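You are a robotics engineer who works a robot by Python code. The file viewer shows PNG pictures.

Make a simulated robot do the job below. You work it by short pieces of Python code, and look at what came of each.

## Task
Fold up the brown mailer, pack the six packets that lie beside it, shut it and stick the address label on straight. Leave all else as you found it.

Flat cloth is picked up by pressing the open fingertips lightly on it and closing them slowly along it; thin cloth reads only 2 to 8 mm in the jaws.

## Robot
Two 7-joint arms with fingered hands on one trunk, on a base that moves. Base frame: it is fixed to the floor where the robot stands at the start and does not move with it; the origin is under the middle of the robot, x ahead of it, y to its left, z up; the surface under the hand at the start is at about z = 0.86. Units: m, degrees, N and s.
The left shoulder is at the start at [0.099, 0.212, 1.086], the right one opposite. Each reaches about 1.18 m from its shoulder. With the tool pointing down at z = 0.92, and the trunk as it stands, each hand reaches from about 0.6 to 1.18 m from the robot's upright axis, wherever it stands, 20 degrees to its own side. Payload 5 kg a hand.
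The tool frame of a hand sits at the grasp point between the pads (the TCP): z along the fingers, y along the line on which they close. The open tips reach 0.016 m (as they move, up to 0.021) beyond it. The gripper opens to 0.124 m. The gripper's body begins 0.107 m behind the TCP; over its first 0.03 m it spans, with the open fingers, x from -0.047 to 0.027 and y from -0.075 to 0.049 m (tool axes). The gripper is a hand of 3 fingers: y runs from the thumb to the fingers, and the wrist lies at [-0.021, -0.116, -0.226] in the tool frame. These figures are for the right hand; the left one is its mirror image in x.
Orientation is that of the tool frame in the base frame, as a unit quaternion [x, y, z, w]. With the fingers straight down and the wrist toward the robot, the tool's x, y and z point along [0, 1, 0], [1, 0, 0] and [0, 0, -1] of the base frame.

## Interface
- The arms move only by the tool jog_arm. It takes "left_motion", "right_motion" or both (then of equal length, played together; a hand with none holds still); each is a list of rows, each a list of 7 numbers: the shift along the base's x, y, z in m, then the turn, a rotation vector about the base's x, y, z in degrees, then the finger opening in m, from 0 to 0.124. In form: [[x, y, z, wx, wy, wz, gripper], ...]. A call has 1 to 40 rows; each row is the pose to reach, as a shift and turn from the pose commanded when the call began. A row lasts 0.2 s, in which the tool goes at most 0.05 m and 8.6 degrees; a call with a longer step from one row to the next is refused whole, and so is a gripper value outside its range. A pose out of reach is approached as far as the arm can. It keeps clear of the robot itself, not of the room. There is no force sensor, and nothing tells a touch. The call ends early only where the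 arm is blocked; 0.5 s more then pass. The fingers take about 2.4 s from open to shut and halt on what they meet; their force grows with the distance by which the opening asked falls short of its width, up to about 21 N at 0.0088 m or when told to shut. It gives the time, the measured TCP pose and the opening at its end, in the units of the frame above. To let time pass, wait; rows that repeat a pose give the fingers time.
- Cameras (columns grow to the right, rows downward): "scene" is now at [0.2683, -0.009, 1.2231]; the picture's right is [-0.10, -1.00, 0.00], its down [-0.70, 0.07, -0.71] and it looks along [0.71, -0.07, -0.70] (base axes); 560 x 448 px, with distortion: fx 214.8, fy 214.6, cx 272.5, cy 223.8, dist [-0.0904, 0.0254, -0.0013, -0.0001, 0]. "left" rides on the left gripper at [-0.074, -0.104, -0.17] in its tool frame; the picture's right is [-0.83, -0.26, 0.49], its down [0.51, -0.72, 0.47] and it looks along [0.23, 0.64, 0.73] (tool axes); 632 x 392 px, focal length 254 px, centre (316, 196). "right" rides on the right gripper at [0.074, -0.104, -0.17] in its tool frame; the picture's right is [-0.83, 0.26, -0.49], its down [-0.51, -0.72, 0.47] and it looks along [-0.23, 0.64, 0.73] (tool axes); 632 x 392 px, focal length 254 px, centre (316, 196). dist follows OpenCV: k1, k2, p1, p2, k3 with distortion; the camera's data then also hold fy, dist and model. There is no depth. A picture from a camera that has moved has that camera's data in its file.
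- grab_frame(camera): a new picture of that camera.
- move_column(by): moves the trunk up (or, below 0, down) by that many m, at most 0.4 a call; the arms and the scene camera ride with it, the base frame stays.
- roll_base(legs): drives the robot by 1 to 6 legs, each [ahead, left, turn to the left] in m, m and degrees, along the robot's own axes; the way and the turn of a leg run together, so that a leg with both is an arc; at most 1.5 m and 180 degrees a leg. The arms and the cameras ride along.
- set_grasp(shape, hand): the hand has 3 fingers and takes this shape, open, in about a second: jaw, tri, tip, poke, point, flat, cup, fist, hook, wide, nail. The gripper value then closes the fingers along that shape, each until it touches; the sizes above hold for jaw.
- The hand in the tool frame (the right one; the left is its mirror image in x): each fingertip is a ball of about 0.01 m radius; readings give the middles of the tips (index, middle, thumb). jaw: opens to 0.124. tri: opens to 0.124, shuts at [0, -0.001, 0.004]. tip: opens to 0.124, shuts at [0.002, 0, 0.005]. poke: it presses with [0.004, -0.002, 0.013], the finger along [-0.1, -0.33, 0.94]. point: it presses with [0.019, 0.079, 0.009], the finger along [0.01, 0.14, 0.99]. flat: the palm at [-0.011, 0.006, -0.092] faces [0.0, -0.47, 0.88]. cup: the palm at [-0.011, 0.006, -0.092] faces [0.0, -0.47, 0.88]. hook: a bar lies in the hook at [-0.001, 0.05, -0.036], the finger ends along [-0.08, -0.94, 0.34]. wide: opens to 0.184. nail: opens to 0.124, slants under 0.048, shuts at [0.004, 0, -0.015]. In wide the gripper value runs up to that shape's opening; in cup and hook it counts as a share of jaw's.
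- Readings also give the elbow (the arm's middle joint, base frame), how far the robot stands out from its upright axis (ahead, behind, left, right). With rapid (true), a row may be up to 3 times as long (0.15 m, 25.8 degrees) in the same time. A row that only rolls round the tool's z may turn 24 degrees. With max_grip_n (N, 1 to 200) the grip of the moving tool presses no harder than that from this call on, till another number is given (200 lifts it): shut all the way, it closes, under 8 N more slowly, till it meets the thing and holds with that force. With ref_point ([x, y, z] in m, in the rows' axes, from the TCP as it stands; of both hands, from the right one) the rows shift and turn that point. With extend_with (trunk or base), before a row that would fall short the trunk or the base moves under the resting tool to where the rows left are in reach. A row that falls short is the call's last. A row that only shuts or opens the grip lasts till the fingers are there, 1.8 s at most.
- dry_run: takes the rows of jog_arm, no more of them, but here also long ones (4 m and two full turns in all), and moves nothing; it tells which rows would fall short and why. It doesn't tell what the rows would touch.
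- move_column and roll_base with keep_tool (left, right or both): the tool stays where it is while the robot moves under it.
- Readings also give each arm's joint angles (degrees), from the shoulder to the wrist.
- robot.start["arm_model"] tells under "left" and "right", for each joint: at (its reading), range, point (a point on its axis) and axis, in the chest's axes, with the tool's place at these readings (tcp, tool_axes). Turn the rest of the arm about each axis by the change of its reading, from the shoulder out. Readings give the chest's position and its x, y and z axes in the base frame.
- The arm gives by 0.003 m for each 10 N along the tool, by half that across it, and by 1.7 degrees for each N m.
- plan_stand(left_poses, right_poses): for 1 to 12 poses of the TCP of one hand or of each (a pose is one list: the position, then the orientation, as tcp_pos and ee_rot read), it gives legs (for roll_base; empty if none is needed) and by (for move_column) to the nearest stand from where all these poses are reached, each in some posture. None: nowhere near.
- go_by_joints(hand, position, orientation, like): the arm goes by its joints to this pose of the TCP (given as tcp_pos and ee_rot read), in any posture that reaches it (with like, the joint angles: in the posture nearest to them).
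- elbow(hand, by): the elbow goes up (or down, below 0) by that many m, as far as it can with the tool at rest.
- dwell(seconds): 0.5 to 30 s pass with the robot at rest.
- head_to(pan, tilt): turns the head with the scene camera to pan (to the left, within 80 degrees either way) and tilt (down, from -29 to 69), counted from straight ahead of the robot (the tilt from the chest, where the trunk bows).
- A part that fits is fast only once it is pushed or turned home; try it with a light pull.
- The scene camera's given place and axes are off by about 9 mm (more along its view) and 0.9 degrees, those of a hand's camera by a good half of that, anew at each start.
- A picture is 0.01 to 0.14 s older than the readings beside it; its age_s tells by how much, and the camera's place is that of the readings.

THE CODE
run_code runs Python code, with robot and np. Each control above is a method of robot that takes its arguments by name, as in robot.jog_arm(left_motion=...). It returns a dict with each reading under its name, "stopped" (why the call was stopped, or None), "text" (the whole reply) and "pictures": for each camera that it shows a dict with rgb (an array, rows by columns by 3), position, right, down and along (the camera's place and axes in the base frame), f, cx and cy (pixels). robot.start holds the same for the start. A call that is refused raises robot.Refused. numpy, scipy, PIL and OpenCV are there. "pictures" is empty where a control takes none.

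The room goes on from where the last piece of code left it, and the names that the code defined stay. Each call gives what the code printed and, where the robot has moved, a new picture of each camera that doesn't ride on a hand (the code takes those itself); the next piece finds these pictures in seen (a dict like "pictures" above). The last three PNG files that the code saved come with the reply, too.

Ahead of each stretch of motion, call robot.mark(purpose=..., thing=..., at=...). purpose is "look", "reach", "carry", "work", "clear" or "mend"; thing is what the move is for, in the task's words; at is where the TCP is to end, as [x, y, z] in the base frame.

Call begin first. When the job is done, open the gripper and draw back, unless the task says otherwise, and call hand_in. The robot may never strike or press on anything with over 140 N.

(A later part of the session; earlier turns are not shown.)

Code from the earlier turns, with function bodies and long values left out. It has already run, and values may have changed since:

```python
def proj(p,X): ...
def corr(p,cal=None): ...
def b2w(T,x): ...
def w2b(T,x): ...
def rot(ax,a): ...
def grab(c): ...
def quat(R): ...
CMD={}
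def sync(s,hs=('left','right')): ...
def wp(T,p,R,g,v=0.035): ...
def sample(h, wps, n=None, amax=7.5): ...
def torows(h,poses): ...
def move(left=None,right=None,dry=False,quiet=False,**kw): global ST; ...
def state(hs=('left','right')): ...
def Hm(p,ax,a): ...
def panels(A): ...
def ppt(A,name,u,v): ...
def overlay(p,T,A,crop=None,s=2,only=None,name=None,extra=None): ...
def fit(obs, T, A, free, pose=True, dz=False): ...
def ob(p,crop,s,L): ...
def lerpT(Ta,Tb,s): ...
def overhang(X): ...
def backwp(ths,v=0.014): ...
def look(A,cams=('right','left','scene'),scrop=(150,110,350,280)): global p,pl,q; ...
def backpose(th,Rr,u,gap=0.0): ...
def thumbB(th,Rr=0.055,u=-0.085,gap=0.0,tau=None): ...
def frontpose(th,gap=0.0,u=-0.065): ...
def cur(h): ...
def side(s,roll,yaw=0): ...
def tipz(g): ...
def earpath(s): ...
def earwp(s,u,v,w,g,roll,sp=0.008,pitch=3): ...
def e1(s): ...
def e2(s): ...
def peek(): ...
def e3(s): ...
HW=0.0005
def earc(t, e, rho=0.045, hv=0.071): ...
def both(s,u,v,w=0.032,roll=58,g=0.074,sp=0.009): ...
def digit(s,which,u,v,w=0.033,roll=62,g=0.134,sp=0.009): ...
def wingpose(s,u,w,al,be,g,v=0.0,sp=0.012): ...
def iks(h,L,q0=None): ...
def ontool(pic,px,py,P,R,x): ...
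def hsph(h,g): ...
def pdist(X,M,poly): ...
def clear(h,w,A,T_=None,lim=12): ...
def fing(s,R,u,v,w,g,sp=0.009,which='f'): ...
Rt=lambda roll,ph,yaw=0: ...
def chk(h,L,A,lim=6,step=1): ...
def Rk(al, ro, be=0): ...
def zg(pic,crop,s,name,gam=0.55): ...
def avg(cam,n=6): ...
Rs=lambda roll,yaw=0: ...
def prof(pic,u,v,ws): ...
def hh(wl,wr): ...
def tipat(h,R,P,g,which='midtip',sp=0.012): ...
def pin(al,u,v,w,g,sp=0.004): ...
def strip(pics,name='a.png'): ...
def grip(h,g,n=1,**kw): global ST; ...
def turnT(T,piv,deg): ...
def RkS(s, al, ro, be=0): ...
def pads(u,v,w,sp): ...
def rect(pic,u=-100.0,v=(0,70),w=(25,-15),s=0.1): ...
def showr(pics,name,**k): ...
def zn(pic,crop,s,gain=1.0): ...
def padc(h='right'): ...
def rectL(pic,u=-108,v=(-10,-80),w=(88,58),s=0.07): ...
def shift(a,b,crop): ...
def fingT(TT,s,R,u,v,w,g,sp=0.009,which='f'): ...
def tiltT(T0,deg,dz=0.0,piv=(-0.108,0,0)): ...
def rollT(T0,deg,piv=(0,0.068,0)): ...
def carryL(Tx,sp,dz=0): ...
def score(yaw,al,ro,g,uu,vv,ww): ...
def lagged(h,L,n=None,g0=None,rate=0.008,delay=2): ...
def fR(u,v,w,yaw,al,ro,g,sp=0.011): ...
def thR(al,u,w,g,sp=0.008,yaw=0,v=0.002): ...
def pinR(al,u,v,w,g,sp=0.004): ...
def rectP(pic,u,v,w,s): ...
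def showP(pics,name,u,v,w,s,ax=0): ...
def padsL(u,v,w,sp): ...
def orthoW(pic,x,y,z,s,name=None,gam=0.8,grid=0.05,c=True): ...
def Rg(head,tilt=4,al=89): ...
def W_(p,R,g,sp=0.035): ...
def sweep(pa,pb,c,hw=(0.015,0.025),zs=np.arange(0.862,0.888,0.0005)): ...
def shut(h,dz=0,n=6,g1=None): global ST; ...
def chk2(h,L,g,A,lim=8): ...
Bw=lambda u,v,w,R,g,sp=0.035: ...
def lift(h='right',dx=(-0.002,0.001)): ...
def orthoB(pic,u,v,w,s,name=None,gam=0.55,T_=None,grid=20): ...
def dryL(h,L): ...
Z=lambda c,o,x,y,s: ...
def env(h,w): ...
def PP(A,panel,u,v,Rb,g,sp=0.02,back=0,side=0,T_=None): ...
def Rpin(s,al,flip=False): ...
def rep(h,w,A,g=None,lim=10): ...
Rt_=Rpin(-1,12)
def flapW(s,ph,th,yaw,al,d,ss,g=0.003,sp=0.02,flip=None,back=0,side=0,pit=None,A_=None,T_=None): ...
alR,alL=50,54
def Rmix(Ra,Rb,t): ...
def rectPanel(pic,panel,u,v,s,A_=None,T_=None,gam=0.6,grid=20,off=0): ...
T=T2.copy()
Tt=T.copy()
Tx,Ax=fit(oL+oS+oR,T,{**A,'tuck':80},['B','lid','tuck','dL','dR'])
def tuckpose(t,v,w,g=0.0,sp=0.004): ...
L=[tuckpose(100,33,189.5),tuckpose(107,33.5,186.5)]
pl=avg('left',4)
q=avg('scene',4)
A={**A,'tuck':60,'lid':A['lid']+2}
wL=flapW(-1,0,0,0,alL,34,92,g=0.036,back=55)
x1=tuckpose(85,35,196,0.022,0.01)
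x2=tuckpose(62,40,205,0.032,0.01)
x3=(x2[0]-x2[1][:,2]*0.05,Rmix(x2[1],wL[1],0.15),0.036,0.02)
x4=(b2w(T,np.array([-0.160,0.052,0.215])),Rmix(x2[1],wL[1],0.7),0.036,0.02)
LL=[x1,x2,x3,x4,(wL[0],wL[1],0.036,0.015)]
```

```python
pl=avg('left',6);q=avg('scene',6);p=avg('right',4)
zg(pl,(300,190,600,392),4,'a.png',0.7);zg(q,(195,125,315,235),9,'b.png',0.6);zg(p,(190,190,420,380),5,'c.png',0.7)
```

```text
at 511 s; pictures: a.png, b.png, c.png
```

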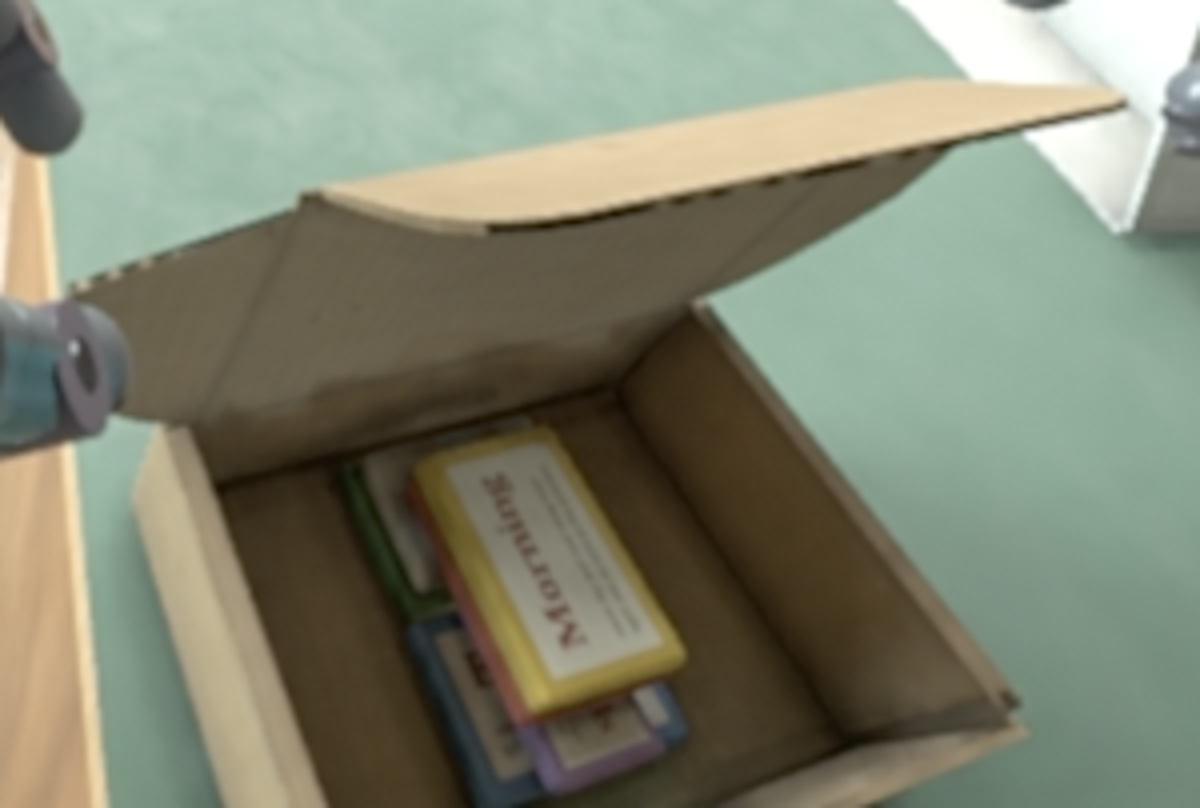

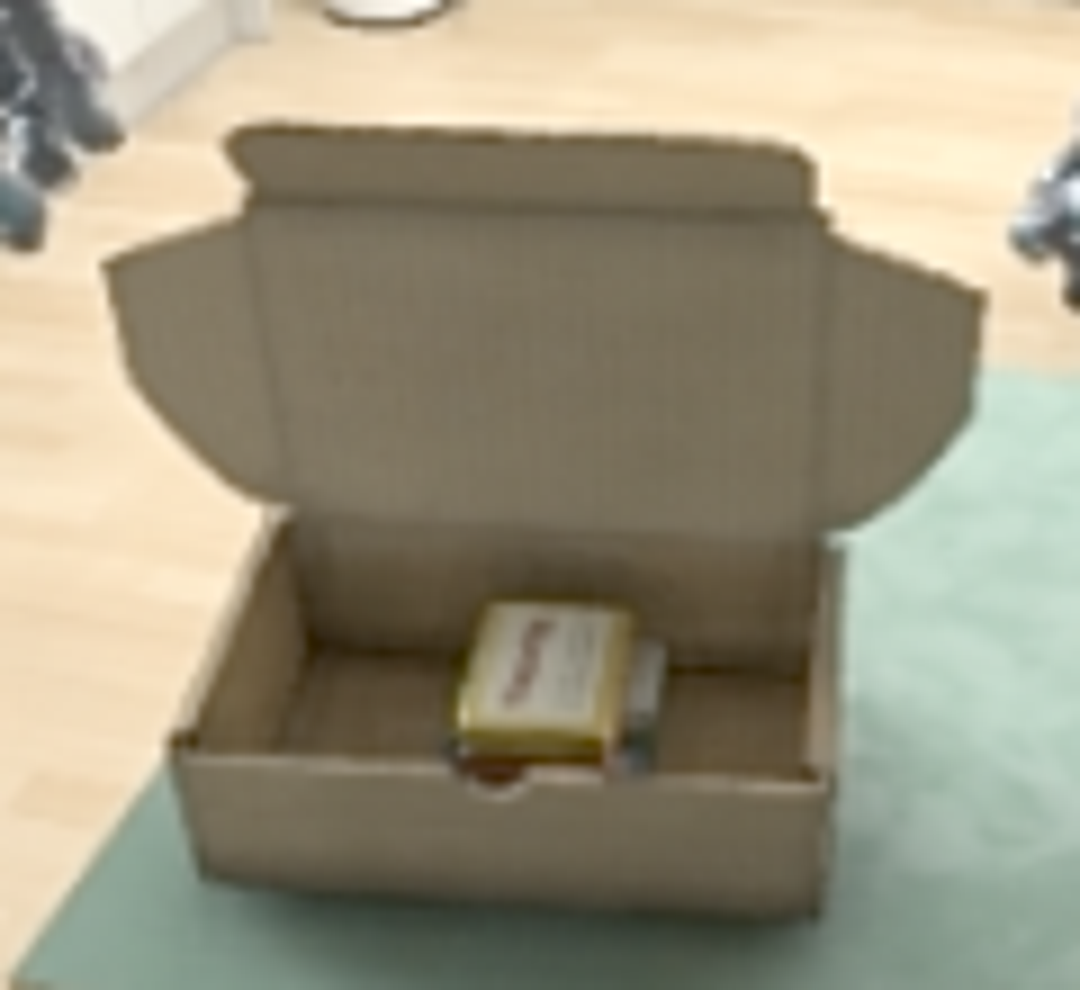

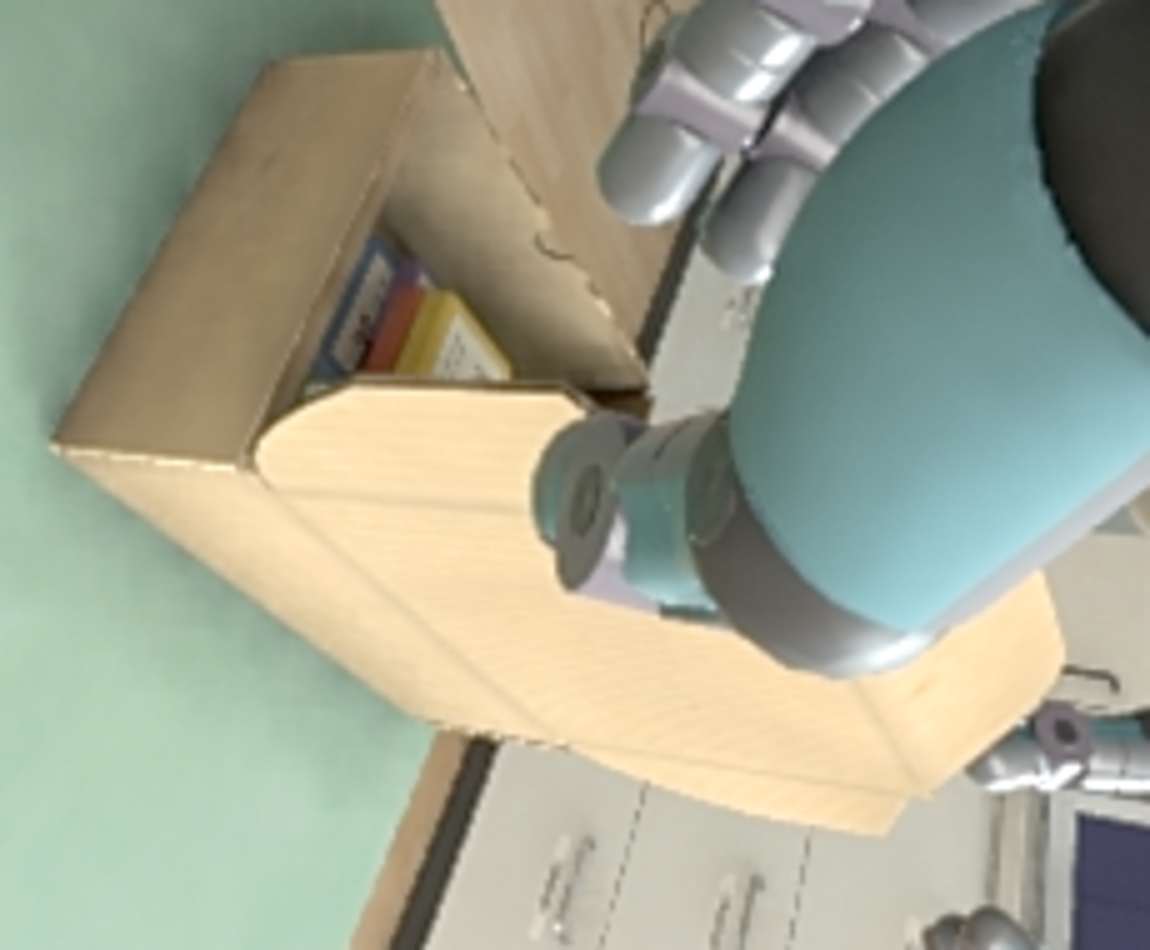

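```python
oL=ob(pl,(300,190),4,[(72,288,'dL',-151,235),(303,196,'lid',-97,260),(915,79,'lid',97,260),(490,230,'tuck',-73,316),(1122,104,'tuck',73,316),(205,420,'lid',-97,131),(1028,733,'F',106,-131)])
oS=ob(q,(195,125),9,[(105,263,'dL',-151,235),(987,297,'dR',151,235),(830,215,'lid',97,260),(200,880,'base',-108,-67),(822,917,'base',108,-67),(760,140,'tuck',73,316),(270,122,'tuck',-73,316)])
oR=ob(p,(190,190),5,[(568,390,'dR',151,235),(357,385,'dR',151,190),(52,445,'base',108,67),(268,62,'base',108,-67),(930,797,'lid',-97,260),(885,835,'dL',-151,235),(1062,650,'tuck',-73,316)])
Tx,Ax=fit(oL+oS+oR,T,{**A,'tuck':45},['B','lid','tuck','dL','dR','F'])
Tx2,Ax2=fit(oL+oS+oR,T,{**A,'tuck':45},['B','lid','tuck','dL','dR','F'],pose=False)
```

```text
pose [695.2 296.1   7.9 859.5] {'B': 89.3, 'lid': 2.0, 'tuck': 45.0, 'dL': -1.7, 'dR': 1.6, 'F': 85.7} res [-0.9, 1.0, -1.0, 1.3, 1.7, 0.8, 15.3, -0.6, -4.6, 1.6, -1.6, 0.3, 1.0, -0.6, -0.9, -1.4, -0.3, -1.2, -0.6, -1.0, -0.2, -0.1, -0.5, -0.1, -1.7, -0.7, -0.9, -0.2, -4.4, -0.1, -2.1, -1.0, -3.0, -0.6, -2.0, -0.5, -1.0, 0.7, -1.0, 0.7, -1.4, 1.5]
pose [695.8 292.9   7.6 859.5] {'B': 89.8, 'lid': 1.2, 'tuck': 45.9, 'dL': -0.9, 'dR': -1.5, 'F': 85.8} res [2.6, 0.2, 2.2, -0.0, 4.4, 0.6, 18.8, -1.3, -1.6, 1.9, 1.0, -0.4, 3.1, -0.9, 0.3, -1.4, 0.9, -1.5, 0.6, -0.9, 0.8, -0.2, 0.4, 0.1, -0.4, -0.4, 0.4, -0.0, -6.5, -0.1, -4.6, -1.1, -4.6, -2.2, -2.8, -1.9, -1.4, 0.6, -1.5, 0.3, -2.0, 0.8]
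at 511 s; pictures: none, as the robot has not moved
```

```python
T=Tx.copy();A={**Ax,'dL':0,'dR':0,'tuck':45}
dR_,sR_,dL_,sL_=32,87,32,90
LR=[flapW(1,0,0,0,alR,dR_,sR_,g=0.024,sp=0.018,back=30),flapW(1,0,0,0,alR,dR_,sR_,g=0.012,sp=0.012)]
LL=[flapW(-1,0,0,0,alL,dL_,sL_,g=0.024,sp=0.018,back=30),flapW(-1,0,0,0,alL,dL_,sL_,g=0.012,sp=0.012)]
chk('right',LR,A,lim=5);chk('left',LL,A,lim=5)
robot.mark(purpose='reach',thing='dust flaps of the mailer',at=LR[-1][0].round(3).tolist())
r=move(left=LL,right=LR)
look(A,scrop=(170,90,370,250))
```

```text
4 [133.  66. 155.] {'dR': ('idxtip', 4)}
3 [-133.   66.  158.] {'dL': ('midtip', 4)}
left t 512.4 tcp(box) [-133.1   65.1  157.6] err [ 0.  -0.4 -0.5] [ 0.   0.2 -0.2] w 0.0144 q [93.2, 40.9, -46.0, 90.6, 76.7, -63.4, 38.2] elb [0.2031, 0.672, 1.023]
   tips(box) [[-123.5, 77.1, 160.5], [-142.3, 81.7, 144.5], [-131.0, 50.4, 155.7]] tool [[-0.0093, 0.012, 0.0035], [0.0154, 0.0162, 0.0055], [-0.0008, -0.0148, 0.0025]]
right t 512.4 tcp(box) [134.2  64.9 155.9] err [ 0.8 -0.7  1. ] [-0.1  0.  -0.2] w 0.0134 q [113.9, 33.1, -70.8, 60.3, -50.6, 106.9, 33.9] elb [0.5647, -0.2138, 1.1367]
   tips(box) [[137.3, 50.8, 146.6], [118.9, 50.4, 162.3], [131.9, 81.2, 153.6]] tool [[0.0082, 0.0143, 0.0048], [-0.016, 0.0144, 0.0047], [-0.0001, -0.0162, 0.0035]]
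at 512 s; pictures: scene, a.png, b.png, c.png
```

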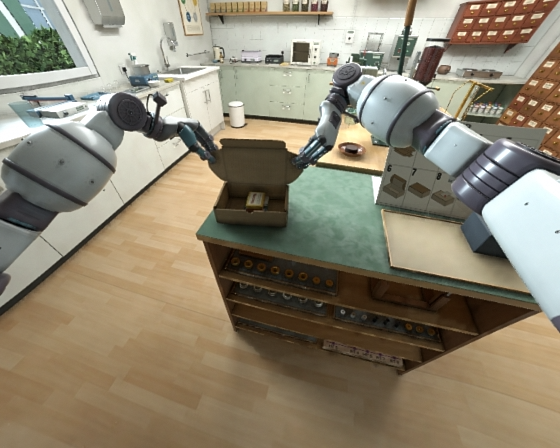

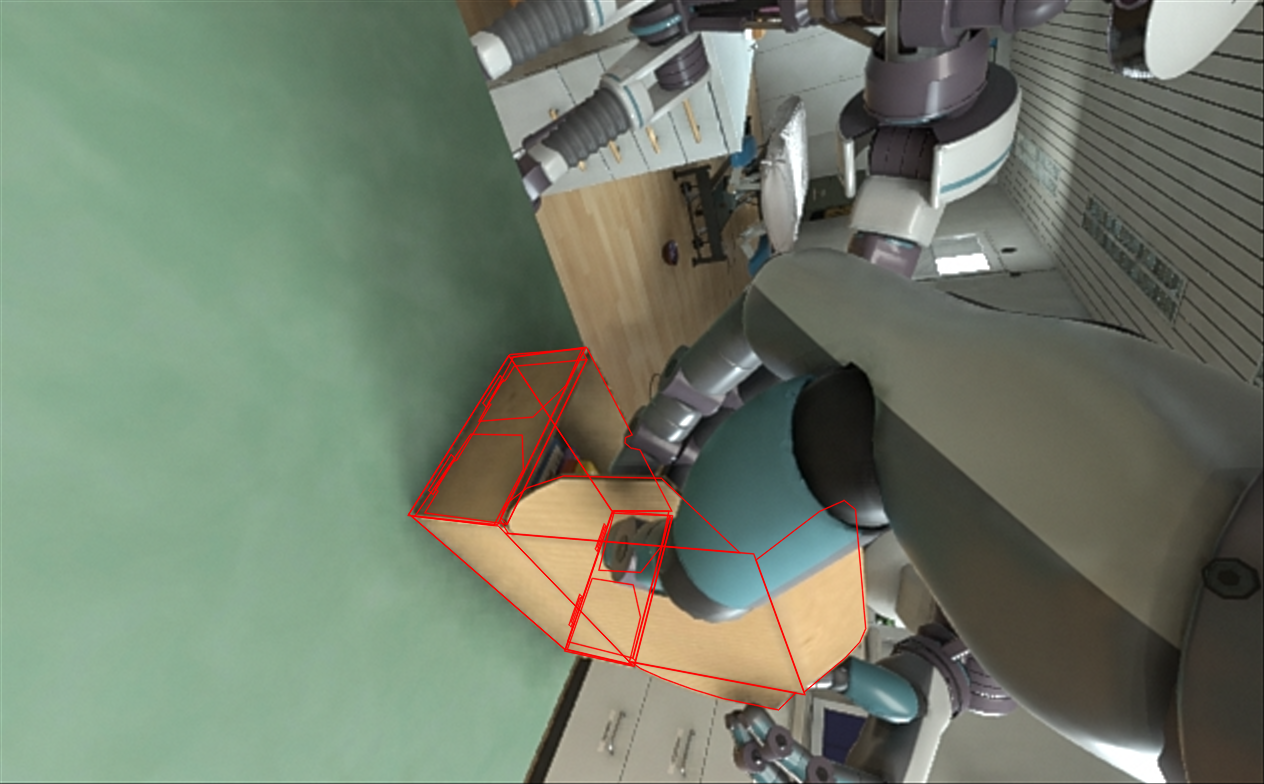

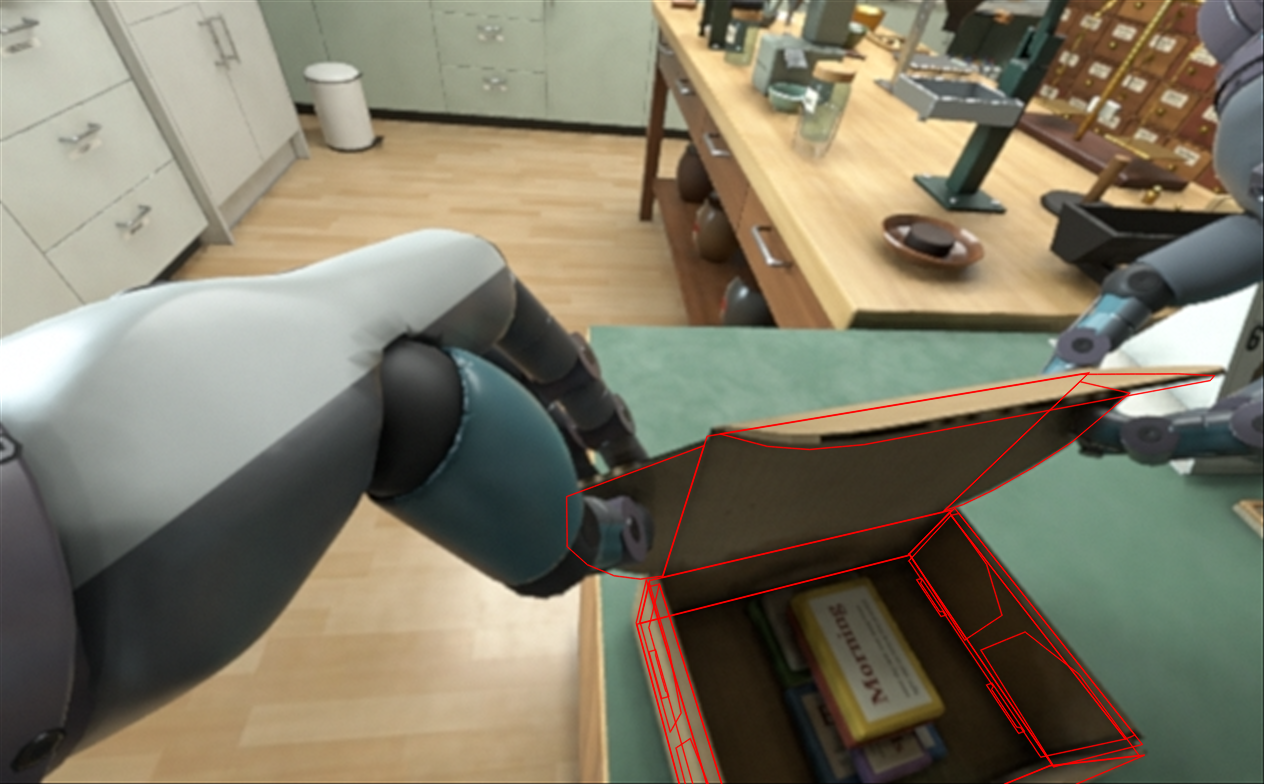

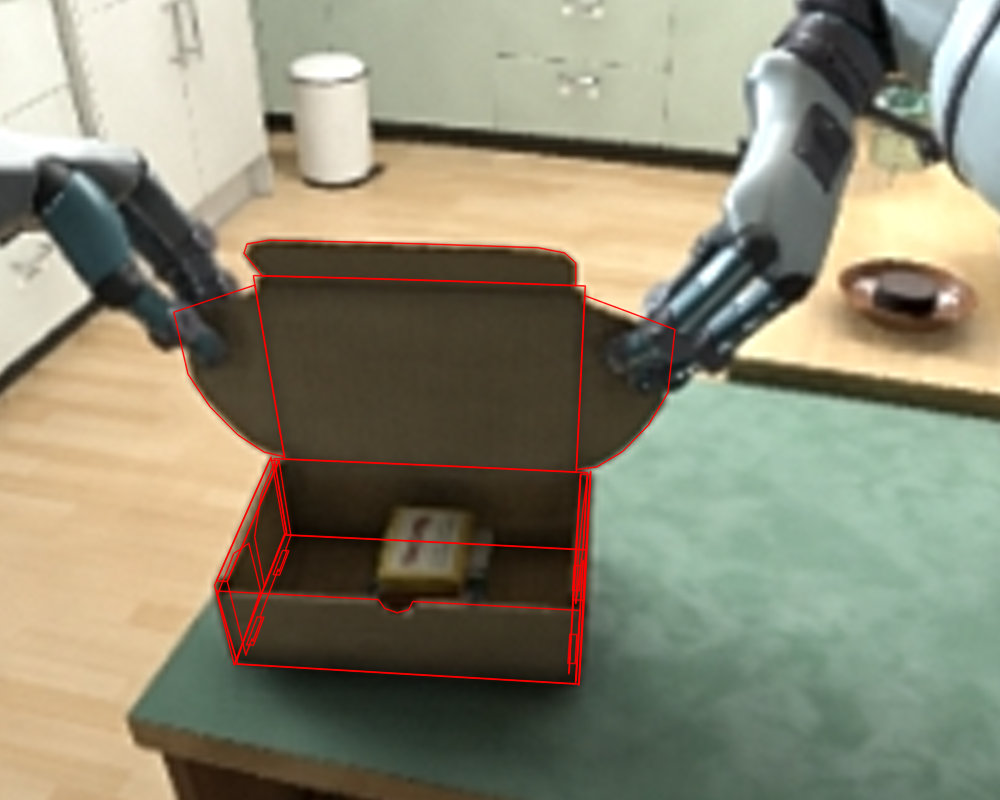

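```python
ST=robot.jog_arm(left_motion=[[0,0,0,0,0,0,0.0]],right_motion=[[0,0,0,0,0,0,0.0]],max_grip_n=8);CMD['left'][2]=CMD['right'][2]=0.0;state()
phs=np.linspace(0,98,15)[1:]
yw=lambda ph,y:np.interp(ph,[0,55,98],[0,55,y])
LR=[flapW(1,ph,0,yw(ph,83),alR,dR_,sR_,g=0) for ph in phs];LL=[flapW(-1,ph,0,yw(ph,79),alL,dL_,sL_,g=0) for ph in phs]
r=move(left=LL,right=LR,dry=True)
if 'every row is in reach' in r['text'] and max(ST['left_gripper_width'],ST['right_gripper_width'])<0.006:
    robot.mark(purpose='work',thing='dust flaps of the mailer',at=LR[-1][0].round(3).tolist())
    r=move(left=LL,right=LR)
    look({**A,'dR':98,'dL':98},scrop=(170,90,370,250))
```

```text
left t 513.5 tcp(box) [-133.3   65.3  157.6] err [-0.1 -0.3 -0.5] [ 0.   0.2 -0.2] w 0.0 q [93.3, 40.9, -46.0, 90.6, 76.6, -63.3, 38.2] elb [0.2031, 0.672, 1.023]
   tips(box) [[-123.2, 74.3, 158.6], [-143.7, 74.5, 143.7], [-130.2, 55.0, 154.3]] tool [[-0.0086, 0.0091, 0.0052], [0.0167, 0.0089, 0.0053], [-0.0007, -0.0103, 0.0043]]
right t 513.5 tcp(box) [134.   64.6 155.5] err [ 0.7 -1.   0.6] [-0.1  0.  -0.2] w 0.0022 q [113.8, 33.2, -70.8, 60.5, -50.6, 106.8, 33.9] elb [0.5643, -0.2099, 1.136]
   tips(box) [[137.7, 57.5, 146.1], [119.3, 54.9, 162.7], [132.1, 75.2, 153.6]] tool [[0.0088, 0.0073, 0.0047], [-0.016, 0.0096, 0.0038], [-0.0001, -0.0105, 0.0029]]
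12 rows: every row is in reach
left fingertips at the last pose, as now bent (base frame): [[0.724, 0.402, 1.018], [0.704, 0.404, 1.003], [0.715, 0.383, 1.014]]
right fingertips at the last pose, as now bent (base frame): [[0.734, 0.212, 1.004], [0.751, 0.218, 1.022], [0.744, 0.195, 1.012]]
left t 516.5 tcp(box) [-97.   30.2 159.8] err [-2.4 -1.2  2.5] [0.2 0.1 0.1] w 0.0 q [93.7, 26.7, -55.6, 109.8, 14.8, -115.3, 126.5] elb [0.288, 0.5863, 0.9937]
   tips(box) [[-104.9, 41.4, 161.0], [-106.6, 22.0, 145.7], [-86.4, 30.7, 158.1]] tool [[-0.0083, 0.0099, 0.0049], [0.0164, 0.0078, 0.0053], [-0.001, -0.0103, 0.0028]]
right t 516.5 tcp(box) [ 96.5  30.8 156.2] err [ 2.1 -0.3  2.1] [-0.4  0.  -0.2] w 0.0012 q [117.6, 52.6, -83.1, 112.1, -106.3, 43.6, 144.6] elb [0.5081, -0.3616, 1.1661]
   tips(box) [[88.6, 24.7, 147.7], [88.1, 44.6, 163.4], [107.9, 34.2, 154.6]] tool [[0.0094, 0.0085, 0.0031], [-0.0159, 0.0066, 0.0042], [-0.0005, -0.0118, 0.0026]]
at 517 s; pictures: scene, a.png, b.png, c.png
```

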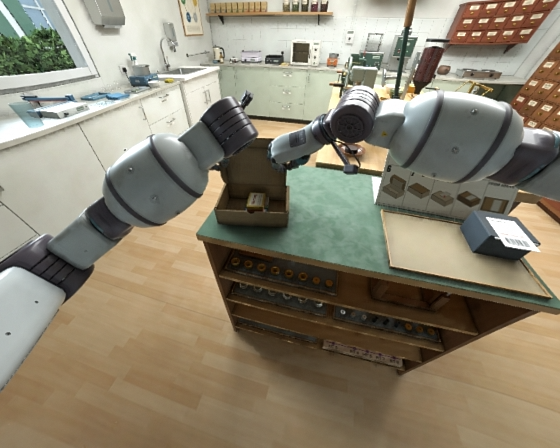

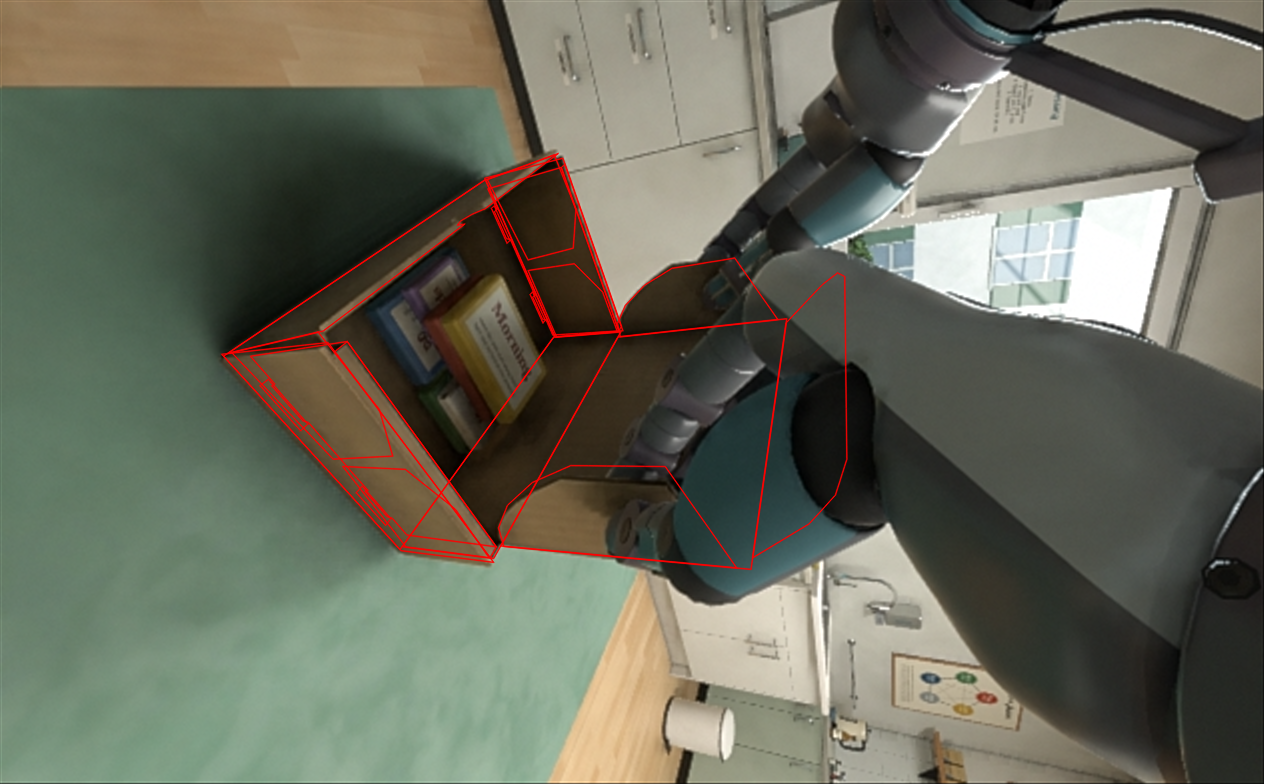

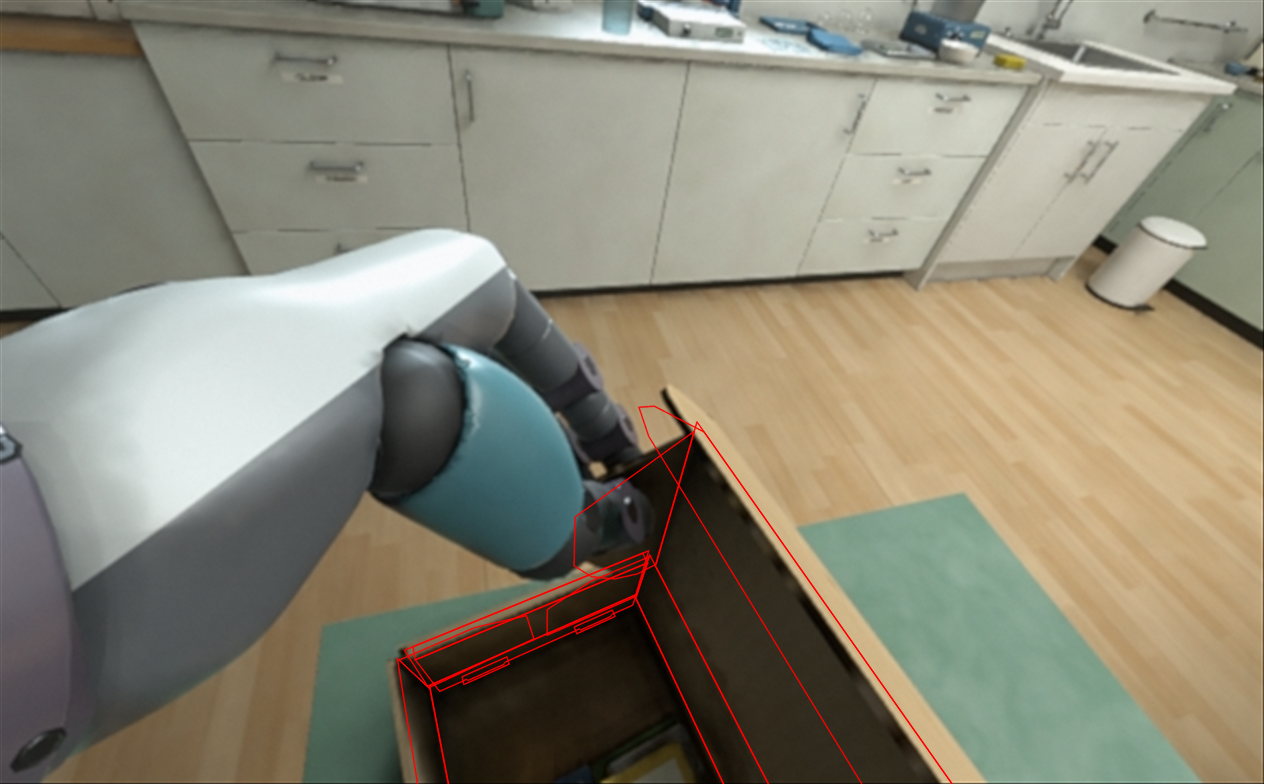

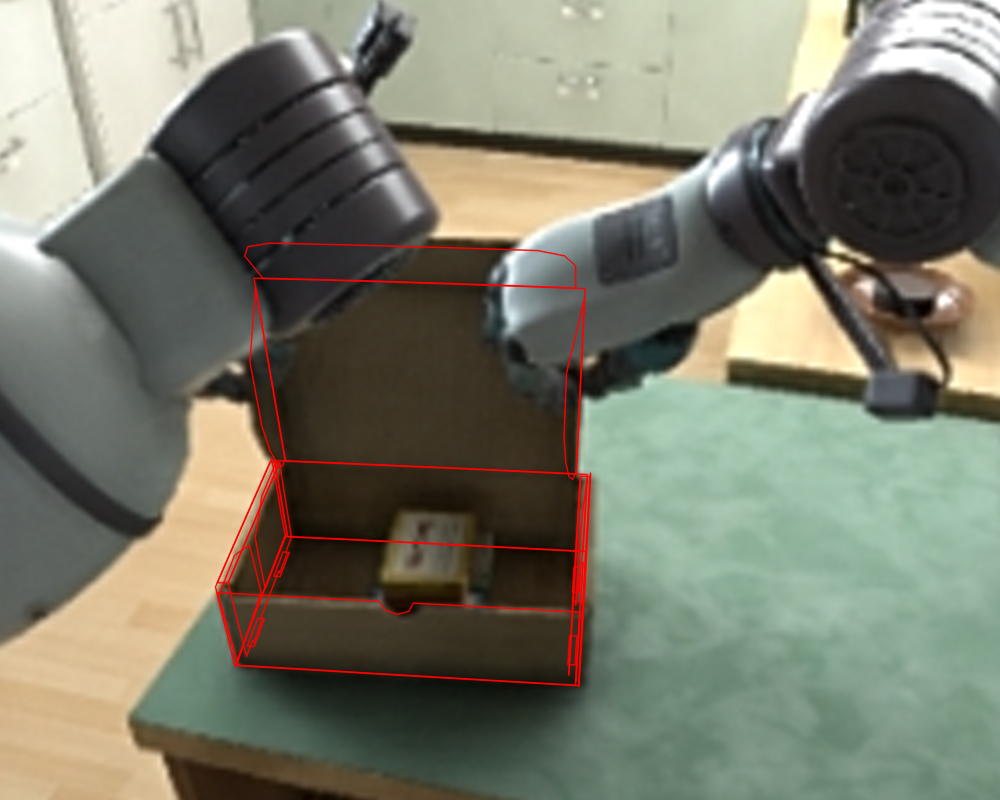

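```python
pl=avg('left',8);q=avg('scene',8);p=avg('right',8)
zg(p,(210,100,400,300),5,'a.png',0.55);zg(q,(205,150,305,230),11,'b.png',0.5);zg(pl,(180,180,380,360),5,'c.png',0.5)
```

```text
at 517 s; pictures: a.png, b.png, c.png
```

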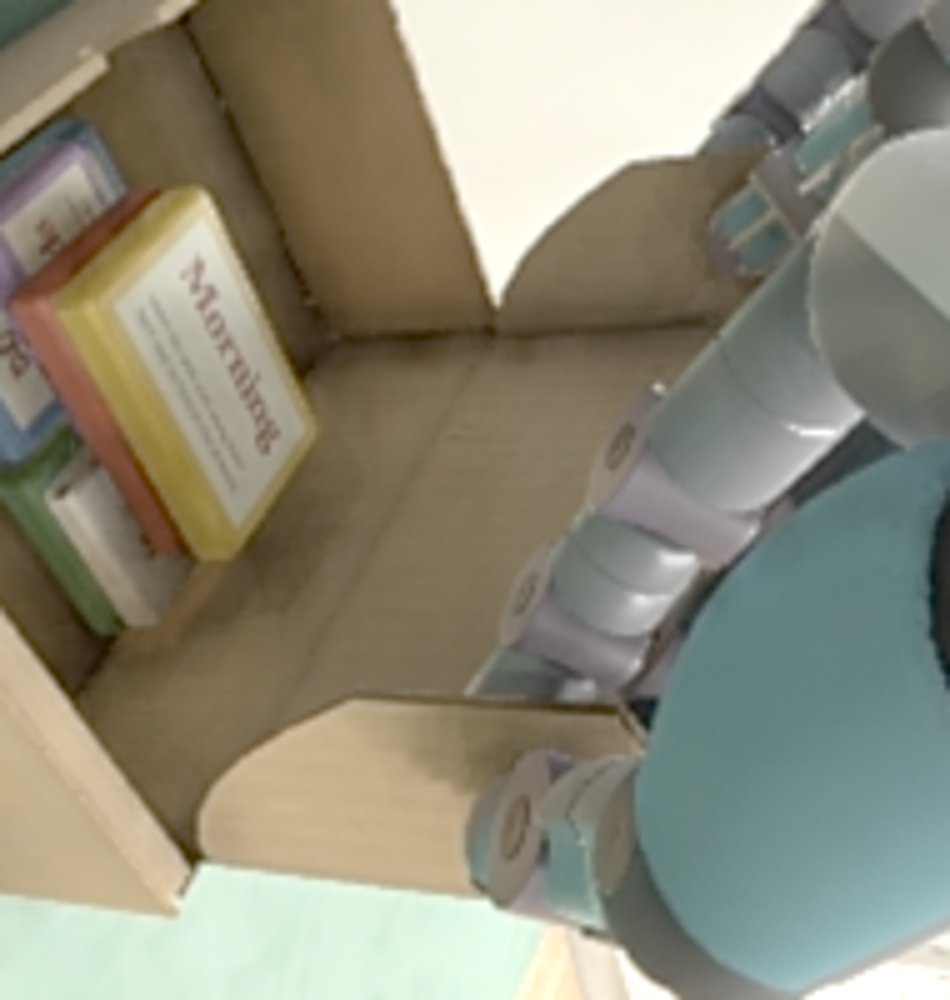

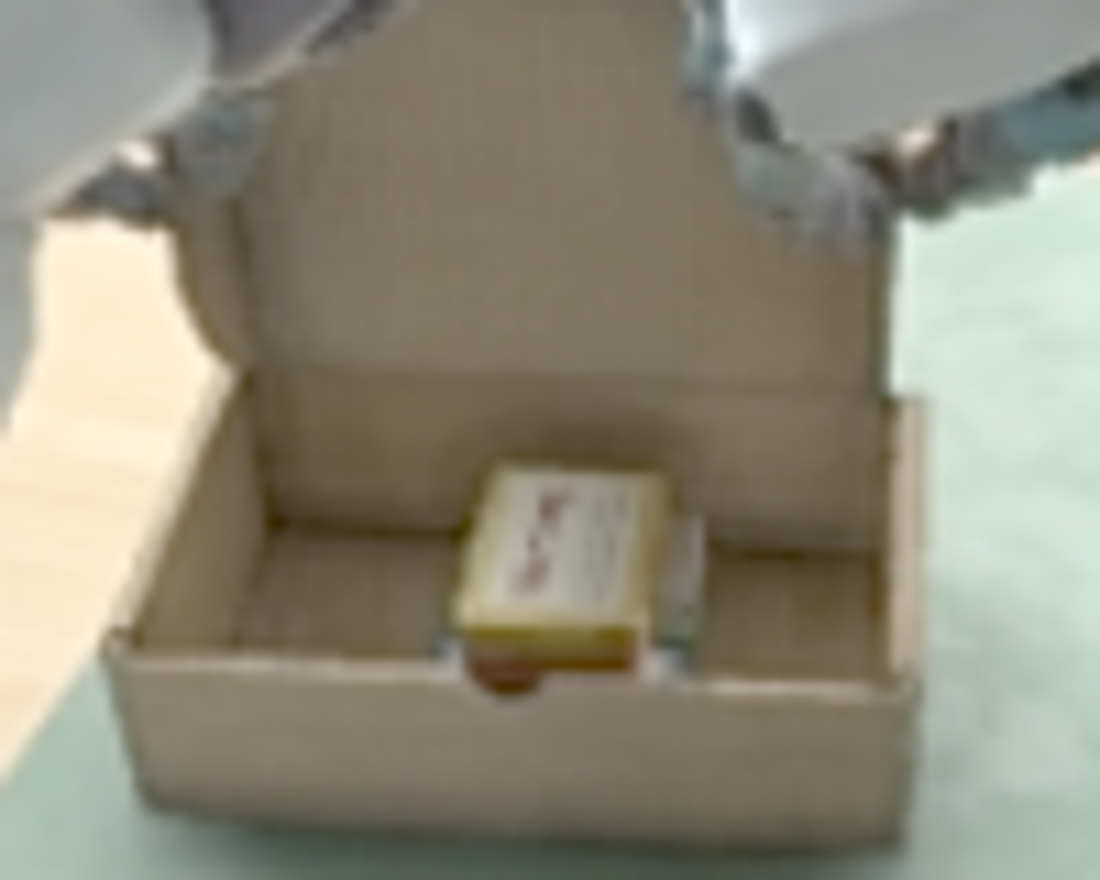

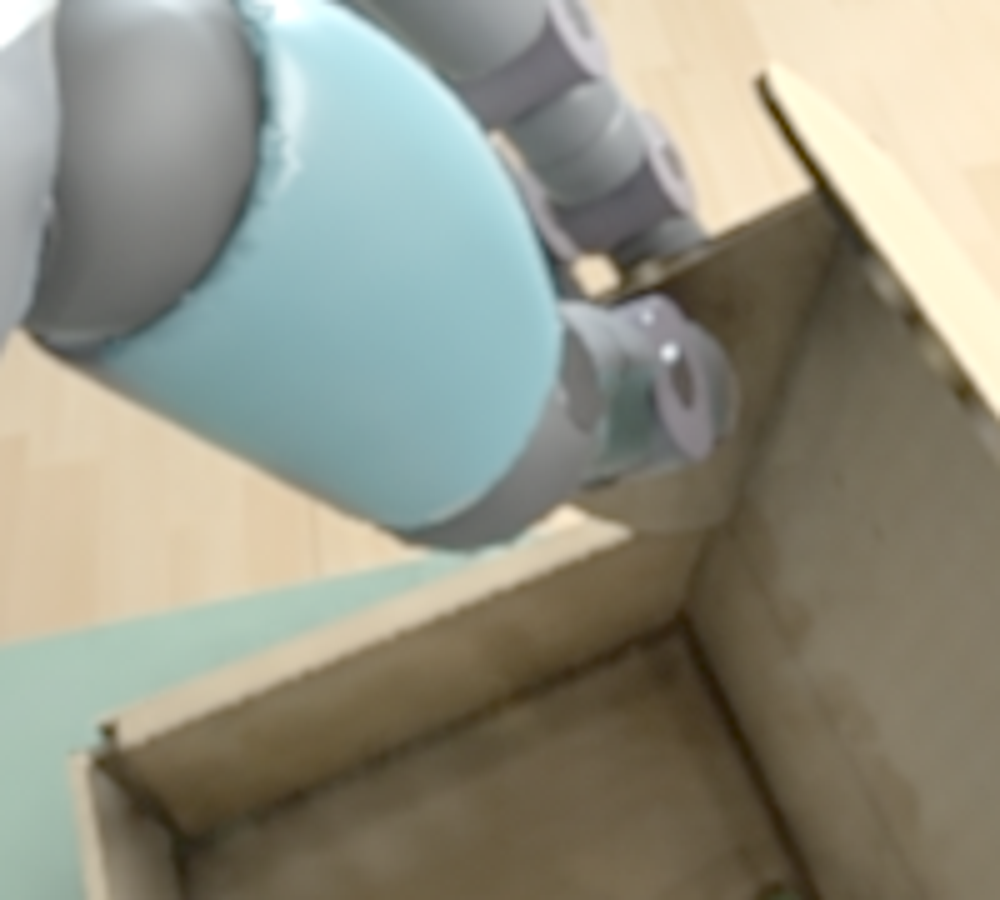

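```python
oR=ob(p,(210,100),5,[(358,701,'dR',151,190),(622,708,'dR',151,235),(632,163,'dL',-151,190),(497,335,'lid',-98,131),(197,860,'lid',98,131),(178,914,'oR',173,68)])+ob(p,(0,0),2,[(224,355,'base',108,-67),(402,550,'base',108,67)])
oS=ob(q,(205,150),11,[(176,262,'dL',-151,190),(890,278,'dR',151,190),(143,803,'base',-108,-67),(905,845,'base',108,-67),(245,368,'lid',-98,131),(890,398,'lid',98,131)])
Tx,Ax=fit(oR+oS,T,{**A,'dR':88,'dL':86},['B','lid','dL','dR'])
print((w2b(T,corr(q)['position'])*1000).round(),(w2b(T,corr(p)['position'])*1000).round())
for ph in (80,85,90,95):
    for n,s in (('dR',1),('dL',-1)):
        M=panels({**Ax,n:ph})[n][0];X=b2w(Tx,M[:3,:3]@[s*.151,.190,HW]+M[:3,3]);print(n,ph,((proj(corr(q),X)-[205,150])*11).round(),((proj(corr(p),X)-[210,100])*5).round())
```

```text
pose [695.9 295.7   7.8 859.5] {'B': 92.2, 'lid': -4.0, 'dL': 90.4, 'dR': 92.5} res [0.7, -0.7, -1.3, 1.2, 0.2, 0.7, -1.3, 0.4, -0.4, -0.7, 0.9, -1.1, -0.5, 1.2, -1.3, 0.3, -0.6, 1.0, -1.2, 2.3, -0.8, -0.2, -1.5, 0.1, -0.1, -0.9, -0.8, -1.0]
[ 104. -535.  468.] [ 218. -128.  239.]
dR 80 [919. 303.] [336. 754.]
dL 80 [136. 270.] [641. 154.]
dR 85 [902. 304.] [346. 730.]
dL 85 [152. 272.] [637. 159.]
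dR 90 [885. 303.] [356. 708.]
dL 90 [168. 273.] [633. 166.]
dR 95 [868. 302.] [367. 688.]
dL 95 [184. 273.] [630. 174.]
at 517 s; pictures: none, as the robot has not moved
```

```python
def lidW(ths,ph=104,yr=84,yl=77):
    return [flapW(-1,ph,t,yl,alL,dL_,sL_,g=0) for t in ths],[flapW(1,ph,t,yr,alR,dR_,sR_,g=0) for t in ths]
LLa,LRa=lidW([4,10,16,22,28,33]);LLb,LRb=lidW([38,43,47,50])
r=move(left=LLa+LLb,right=LRa+LRb,dry=True)
a={**A,'dR':96,'dL':96,'lid':A['lid']+48}
print(rep('right',LRb[-1],a,g=0.003,lim=14),rep('left',LLb[-1],a,g=0.003,lim=14),hh(LLb[-1],LRb[-1]))
if 'every row is in reach' in r['text']:
    robot.mark(purpose='work',thing='lid of the mailer',at=LRb[-1][0].round(3).tolist())
    r=move(left=LLa,right=LRa)
    look({**A,'dR':95,'dL':95,'lid':A['lid']+31},scrop=(170,90,370,250))
```

```text
7 rows: every row is in reach
left fingertips at the last pose, as now bent (base frame): [[0.662, 0.391, 0.966], [0.66, 0.394, 0.942], [0.659, 0.373, 0.955]]
right fingertips at the last pose, as now bent (base frame): [[0.687, 0.209, 0.946], [0.686, 0.21, 0.97], [0.689, 0.19, 0.956]]
([91.0, -24.0, 95.0], {'F': ('idx1', 6), 'lid': ('midtip', 12), 'dR': ('thtip', -5), 'table': ('cam', 4)}) ([-91.0, -26.0, 97.0], {'F': ('th1', 13), 'eFL': ('mid2', 11), 'oL': ('midtip', 7), 'sL': ('midtip', 6), 'iL': ('midtip', 6), 'dL': ('idxtip', -7)}) ('cam', 'palm', 78)
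left t 518.4 tcp(box) [-93.4 -12.  126.9] err [-2.   0.8  4. ] [ 0.4 -0.3  0.1] w 0.0 q [81.1, 35.9, -65.6, 122.8, -18.5, -98.3, 148.3] elb [0.1914, 0.627, 0.9307]
   tips(box) [[-102.3, -1.5, 134.7], [-103.3, -12.4, 111.7], [-83.2, -9.8, 127.8]] tool [[-0.009, 0.0116, 0.006], [0.016, 0.0077, 0.0035], [-0.0033, -0.0094, 0.0031]]
right t 518.4 tcp(box) [ 91.8 -13.6 123.4] err [ 0.8 -2.3  3.3] [-0.1  0.3 -0.2] w 0.001 q [80.6, 52.2, -58.8, 128.5, -163.7, 43.8, 151.3] elb [0.4426, -0.3837, 0.988]
   tips(box) [[83.7, -12.5, 114.5], [83.8, -5.9, 137.2], [104.0, -9.8, 124.8]] tool [[0.0076, 0.0085, 0.004], [-0.0159, 0.0066, 0.0042], [-0.0015, -0.0125, 0.0025]]
at 519 s; pictures: scene, a.png, b.png, c.png
```

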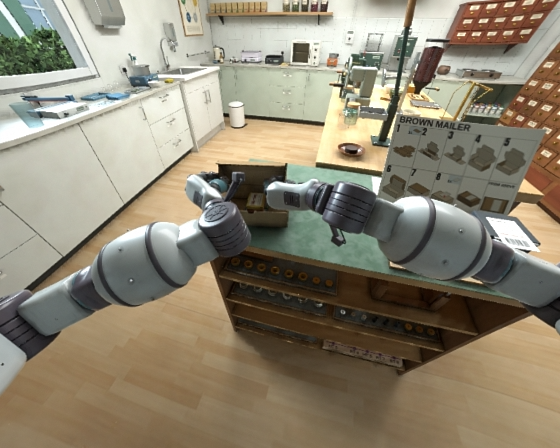

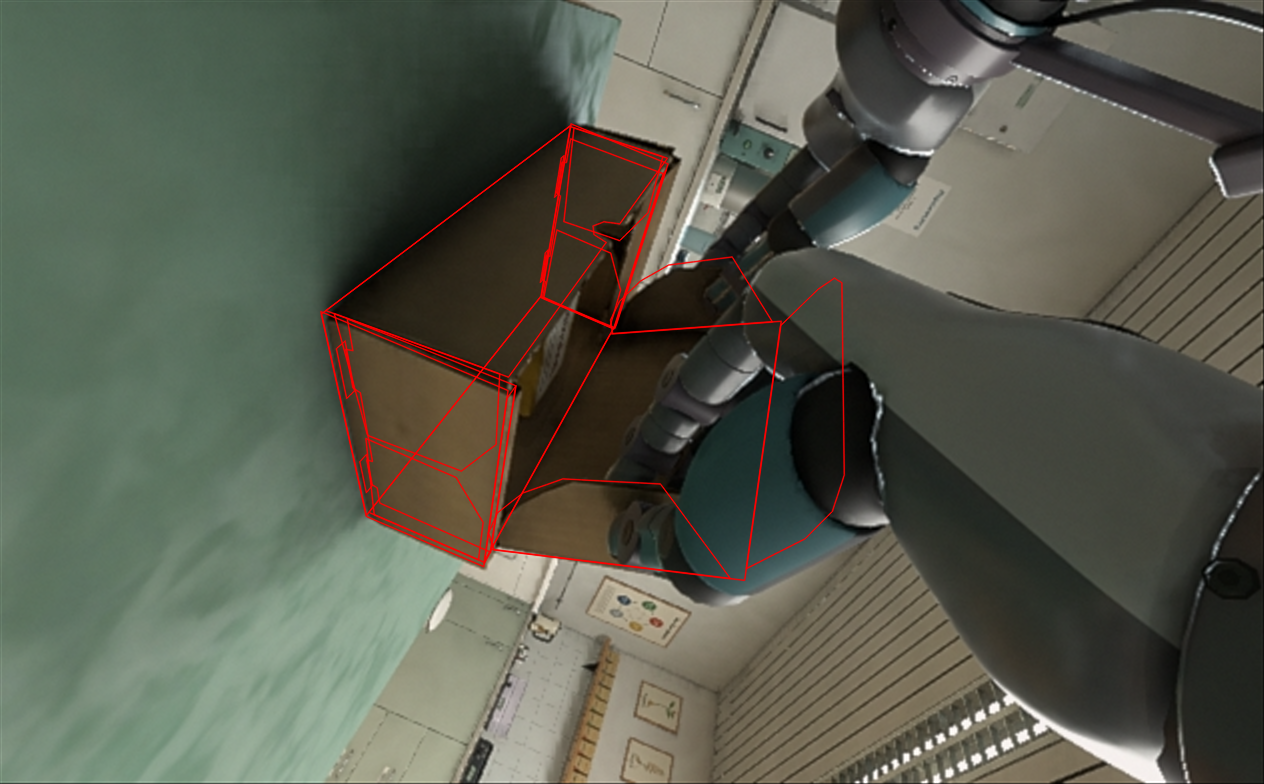

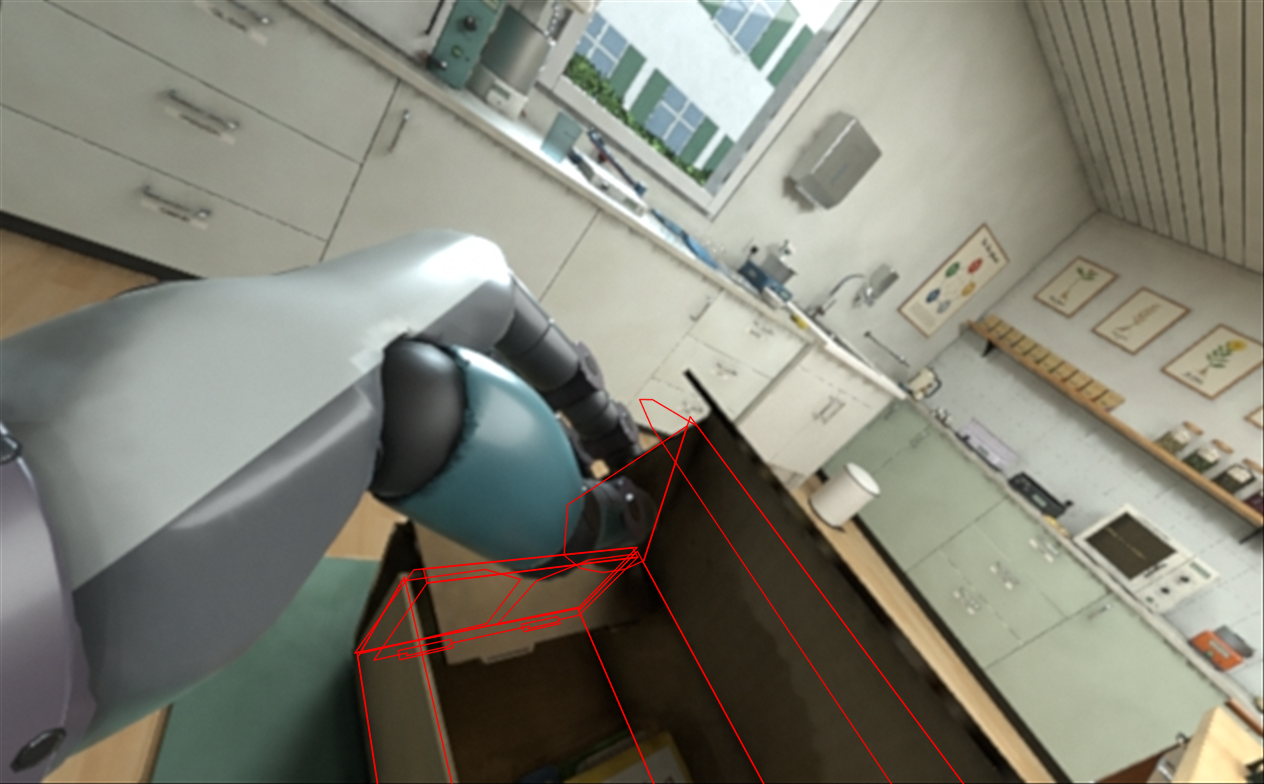

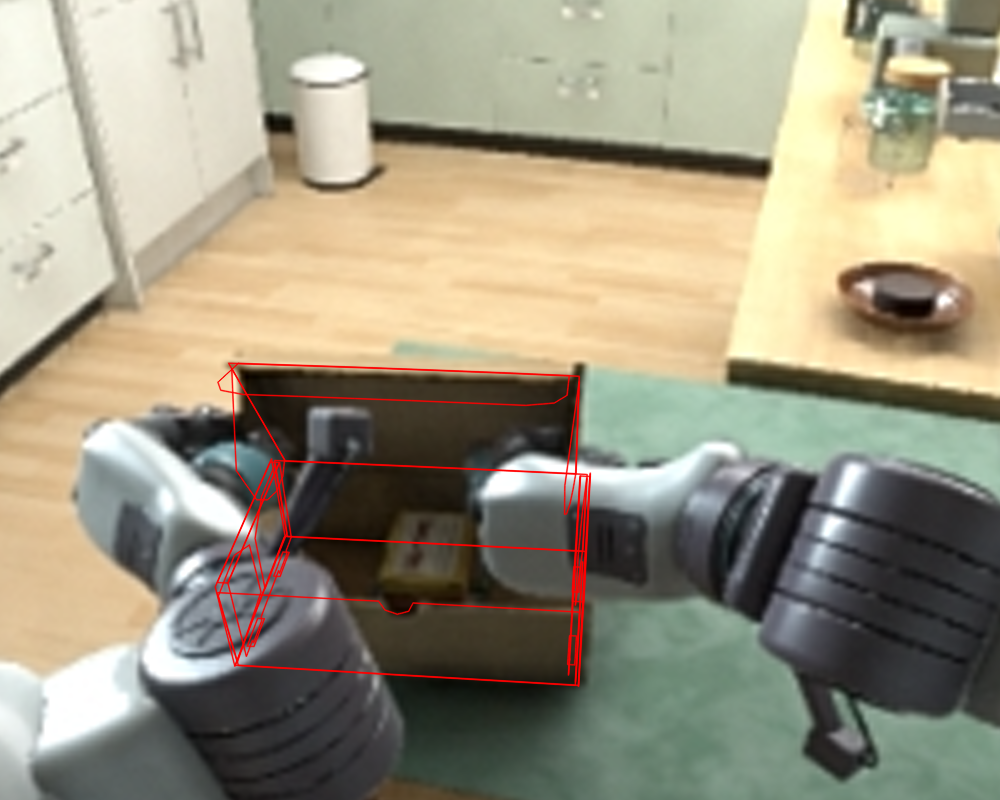

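```python
pl=avg('left',10);q=avg('scene',8);p=avg('right',10)
zg(pl,(160,220,380,392),5,'a.png',0.45);zg(p,(250,50,400,200),7,'b.png',0.45);zg(q,(185,150,305,240),9,'c.png',0.5)
```

```text
at 519 s; pictures: a.png, b.png, c.png
```

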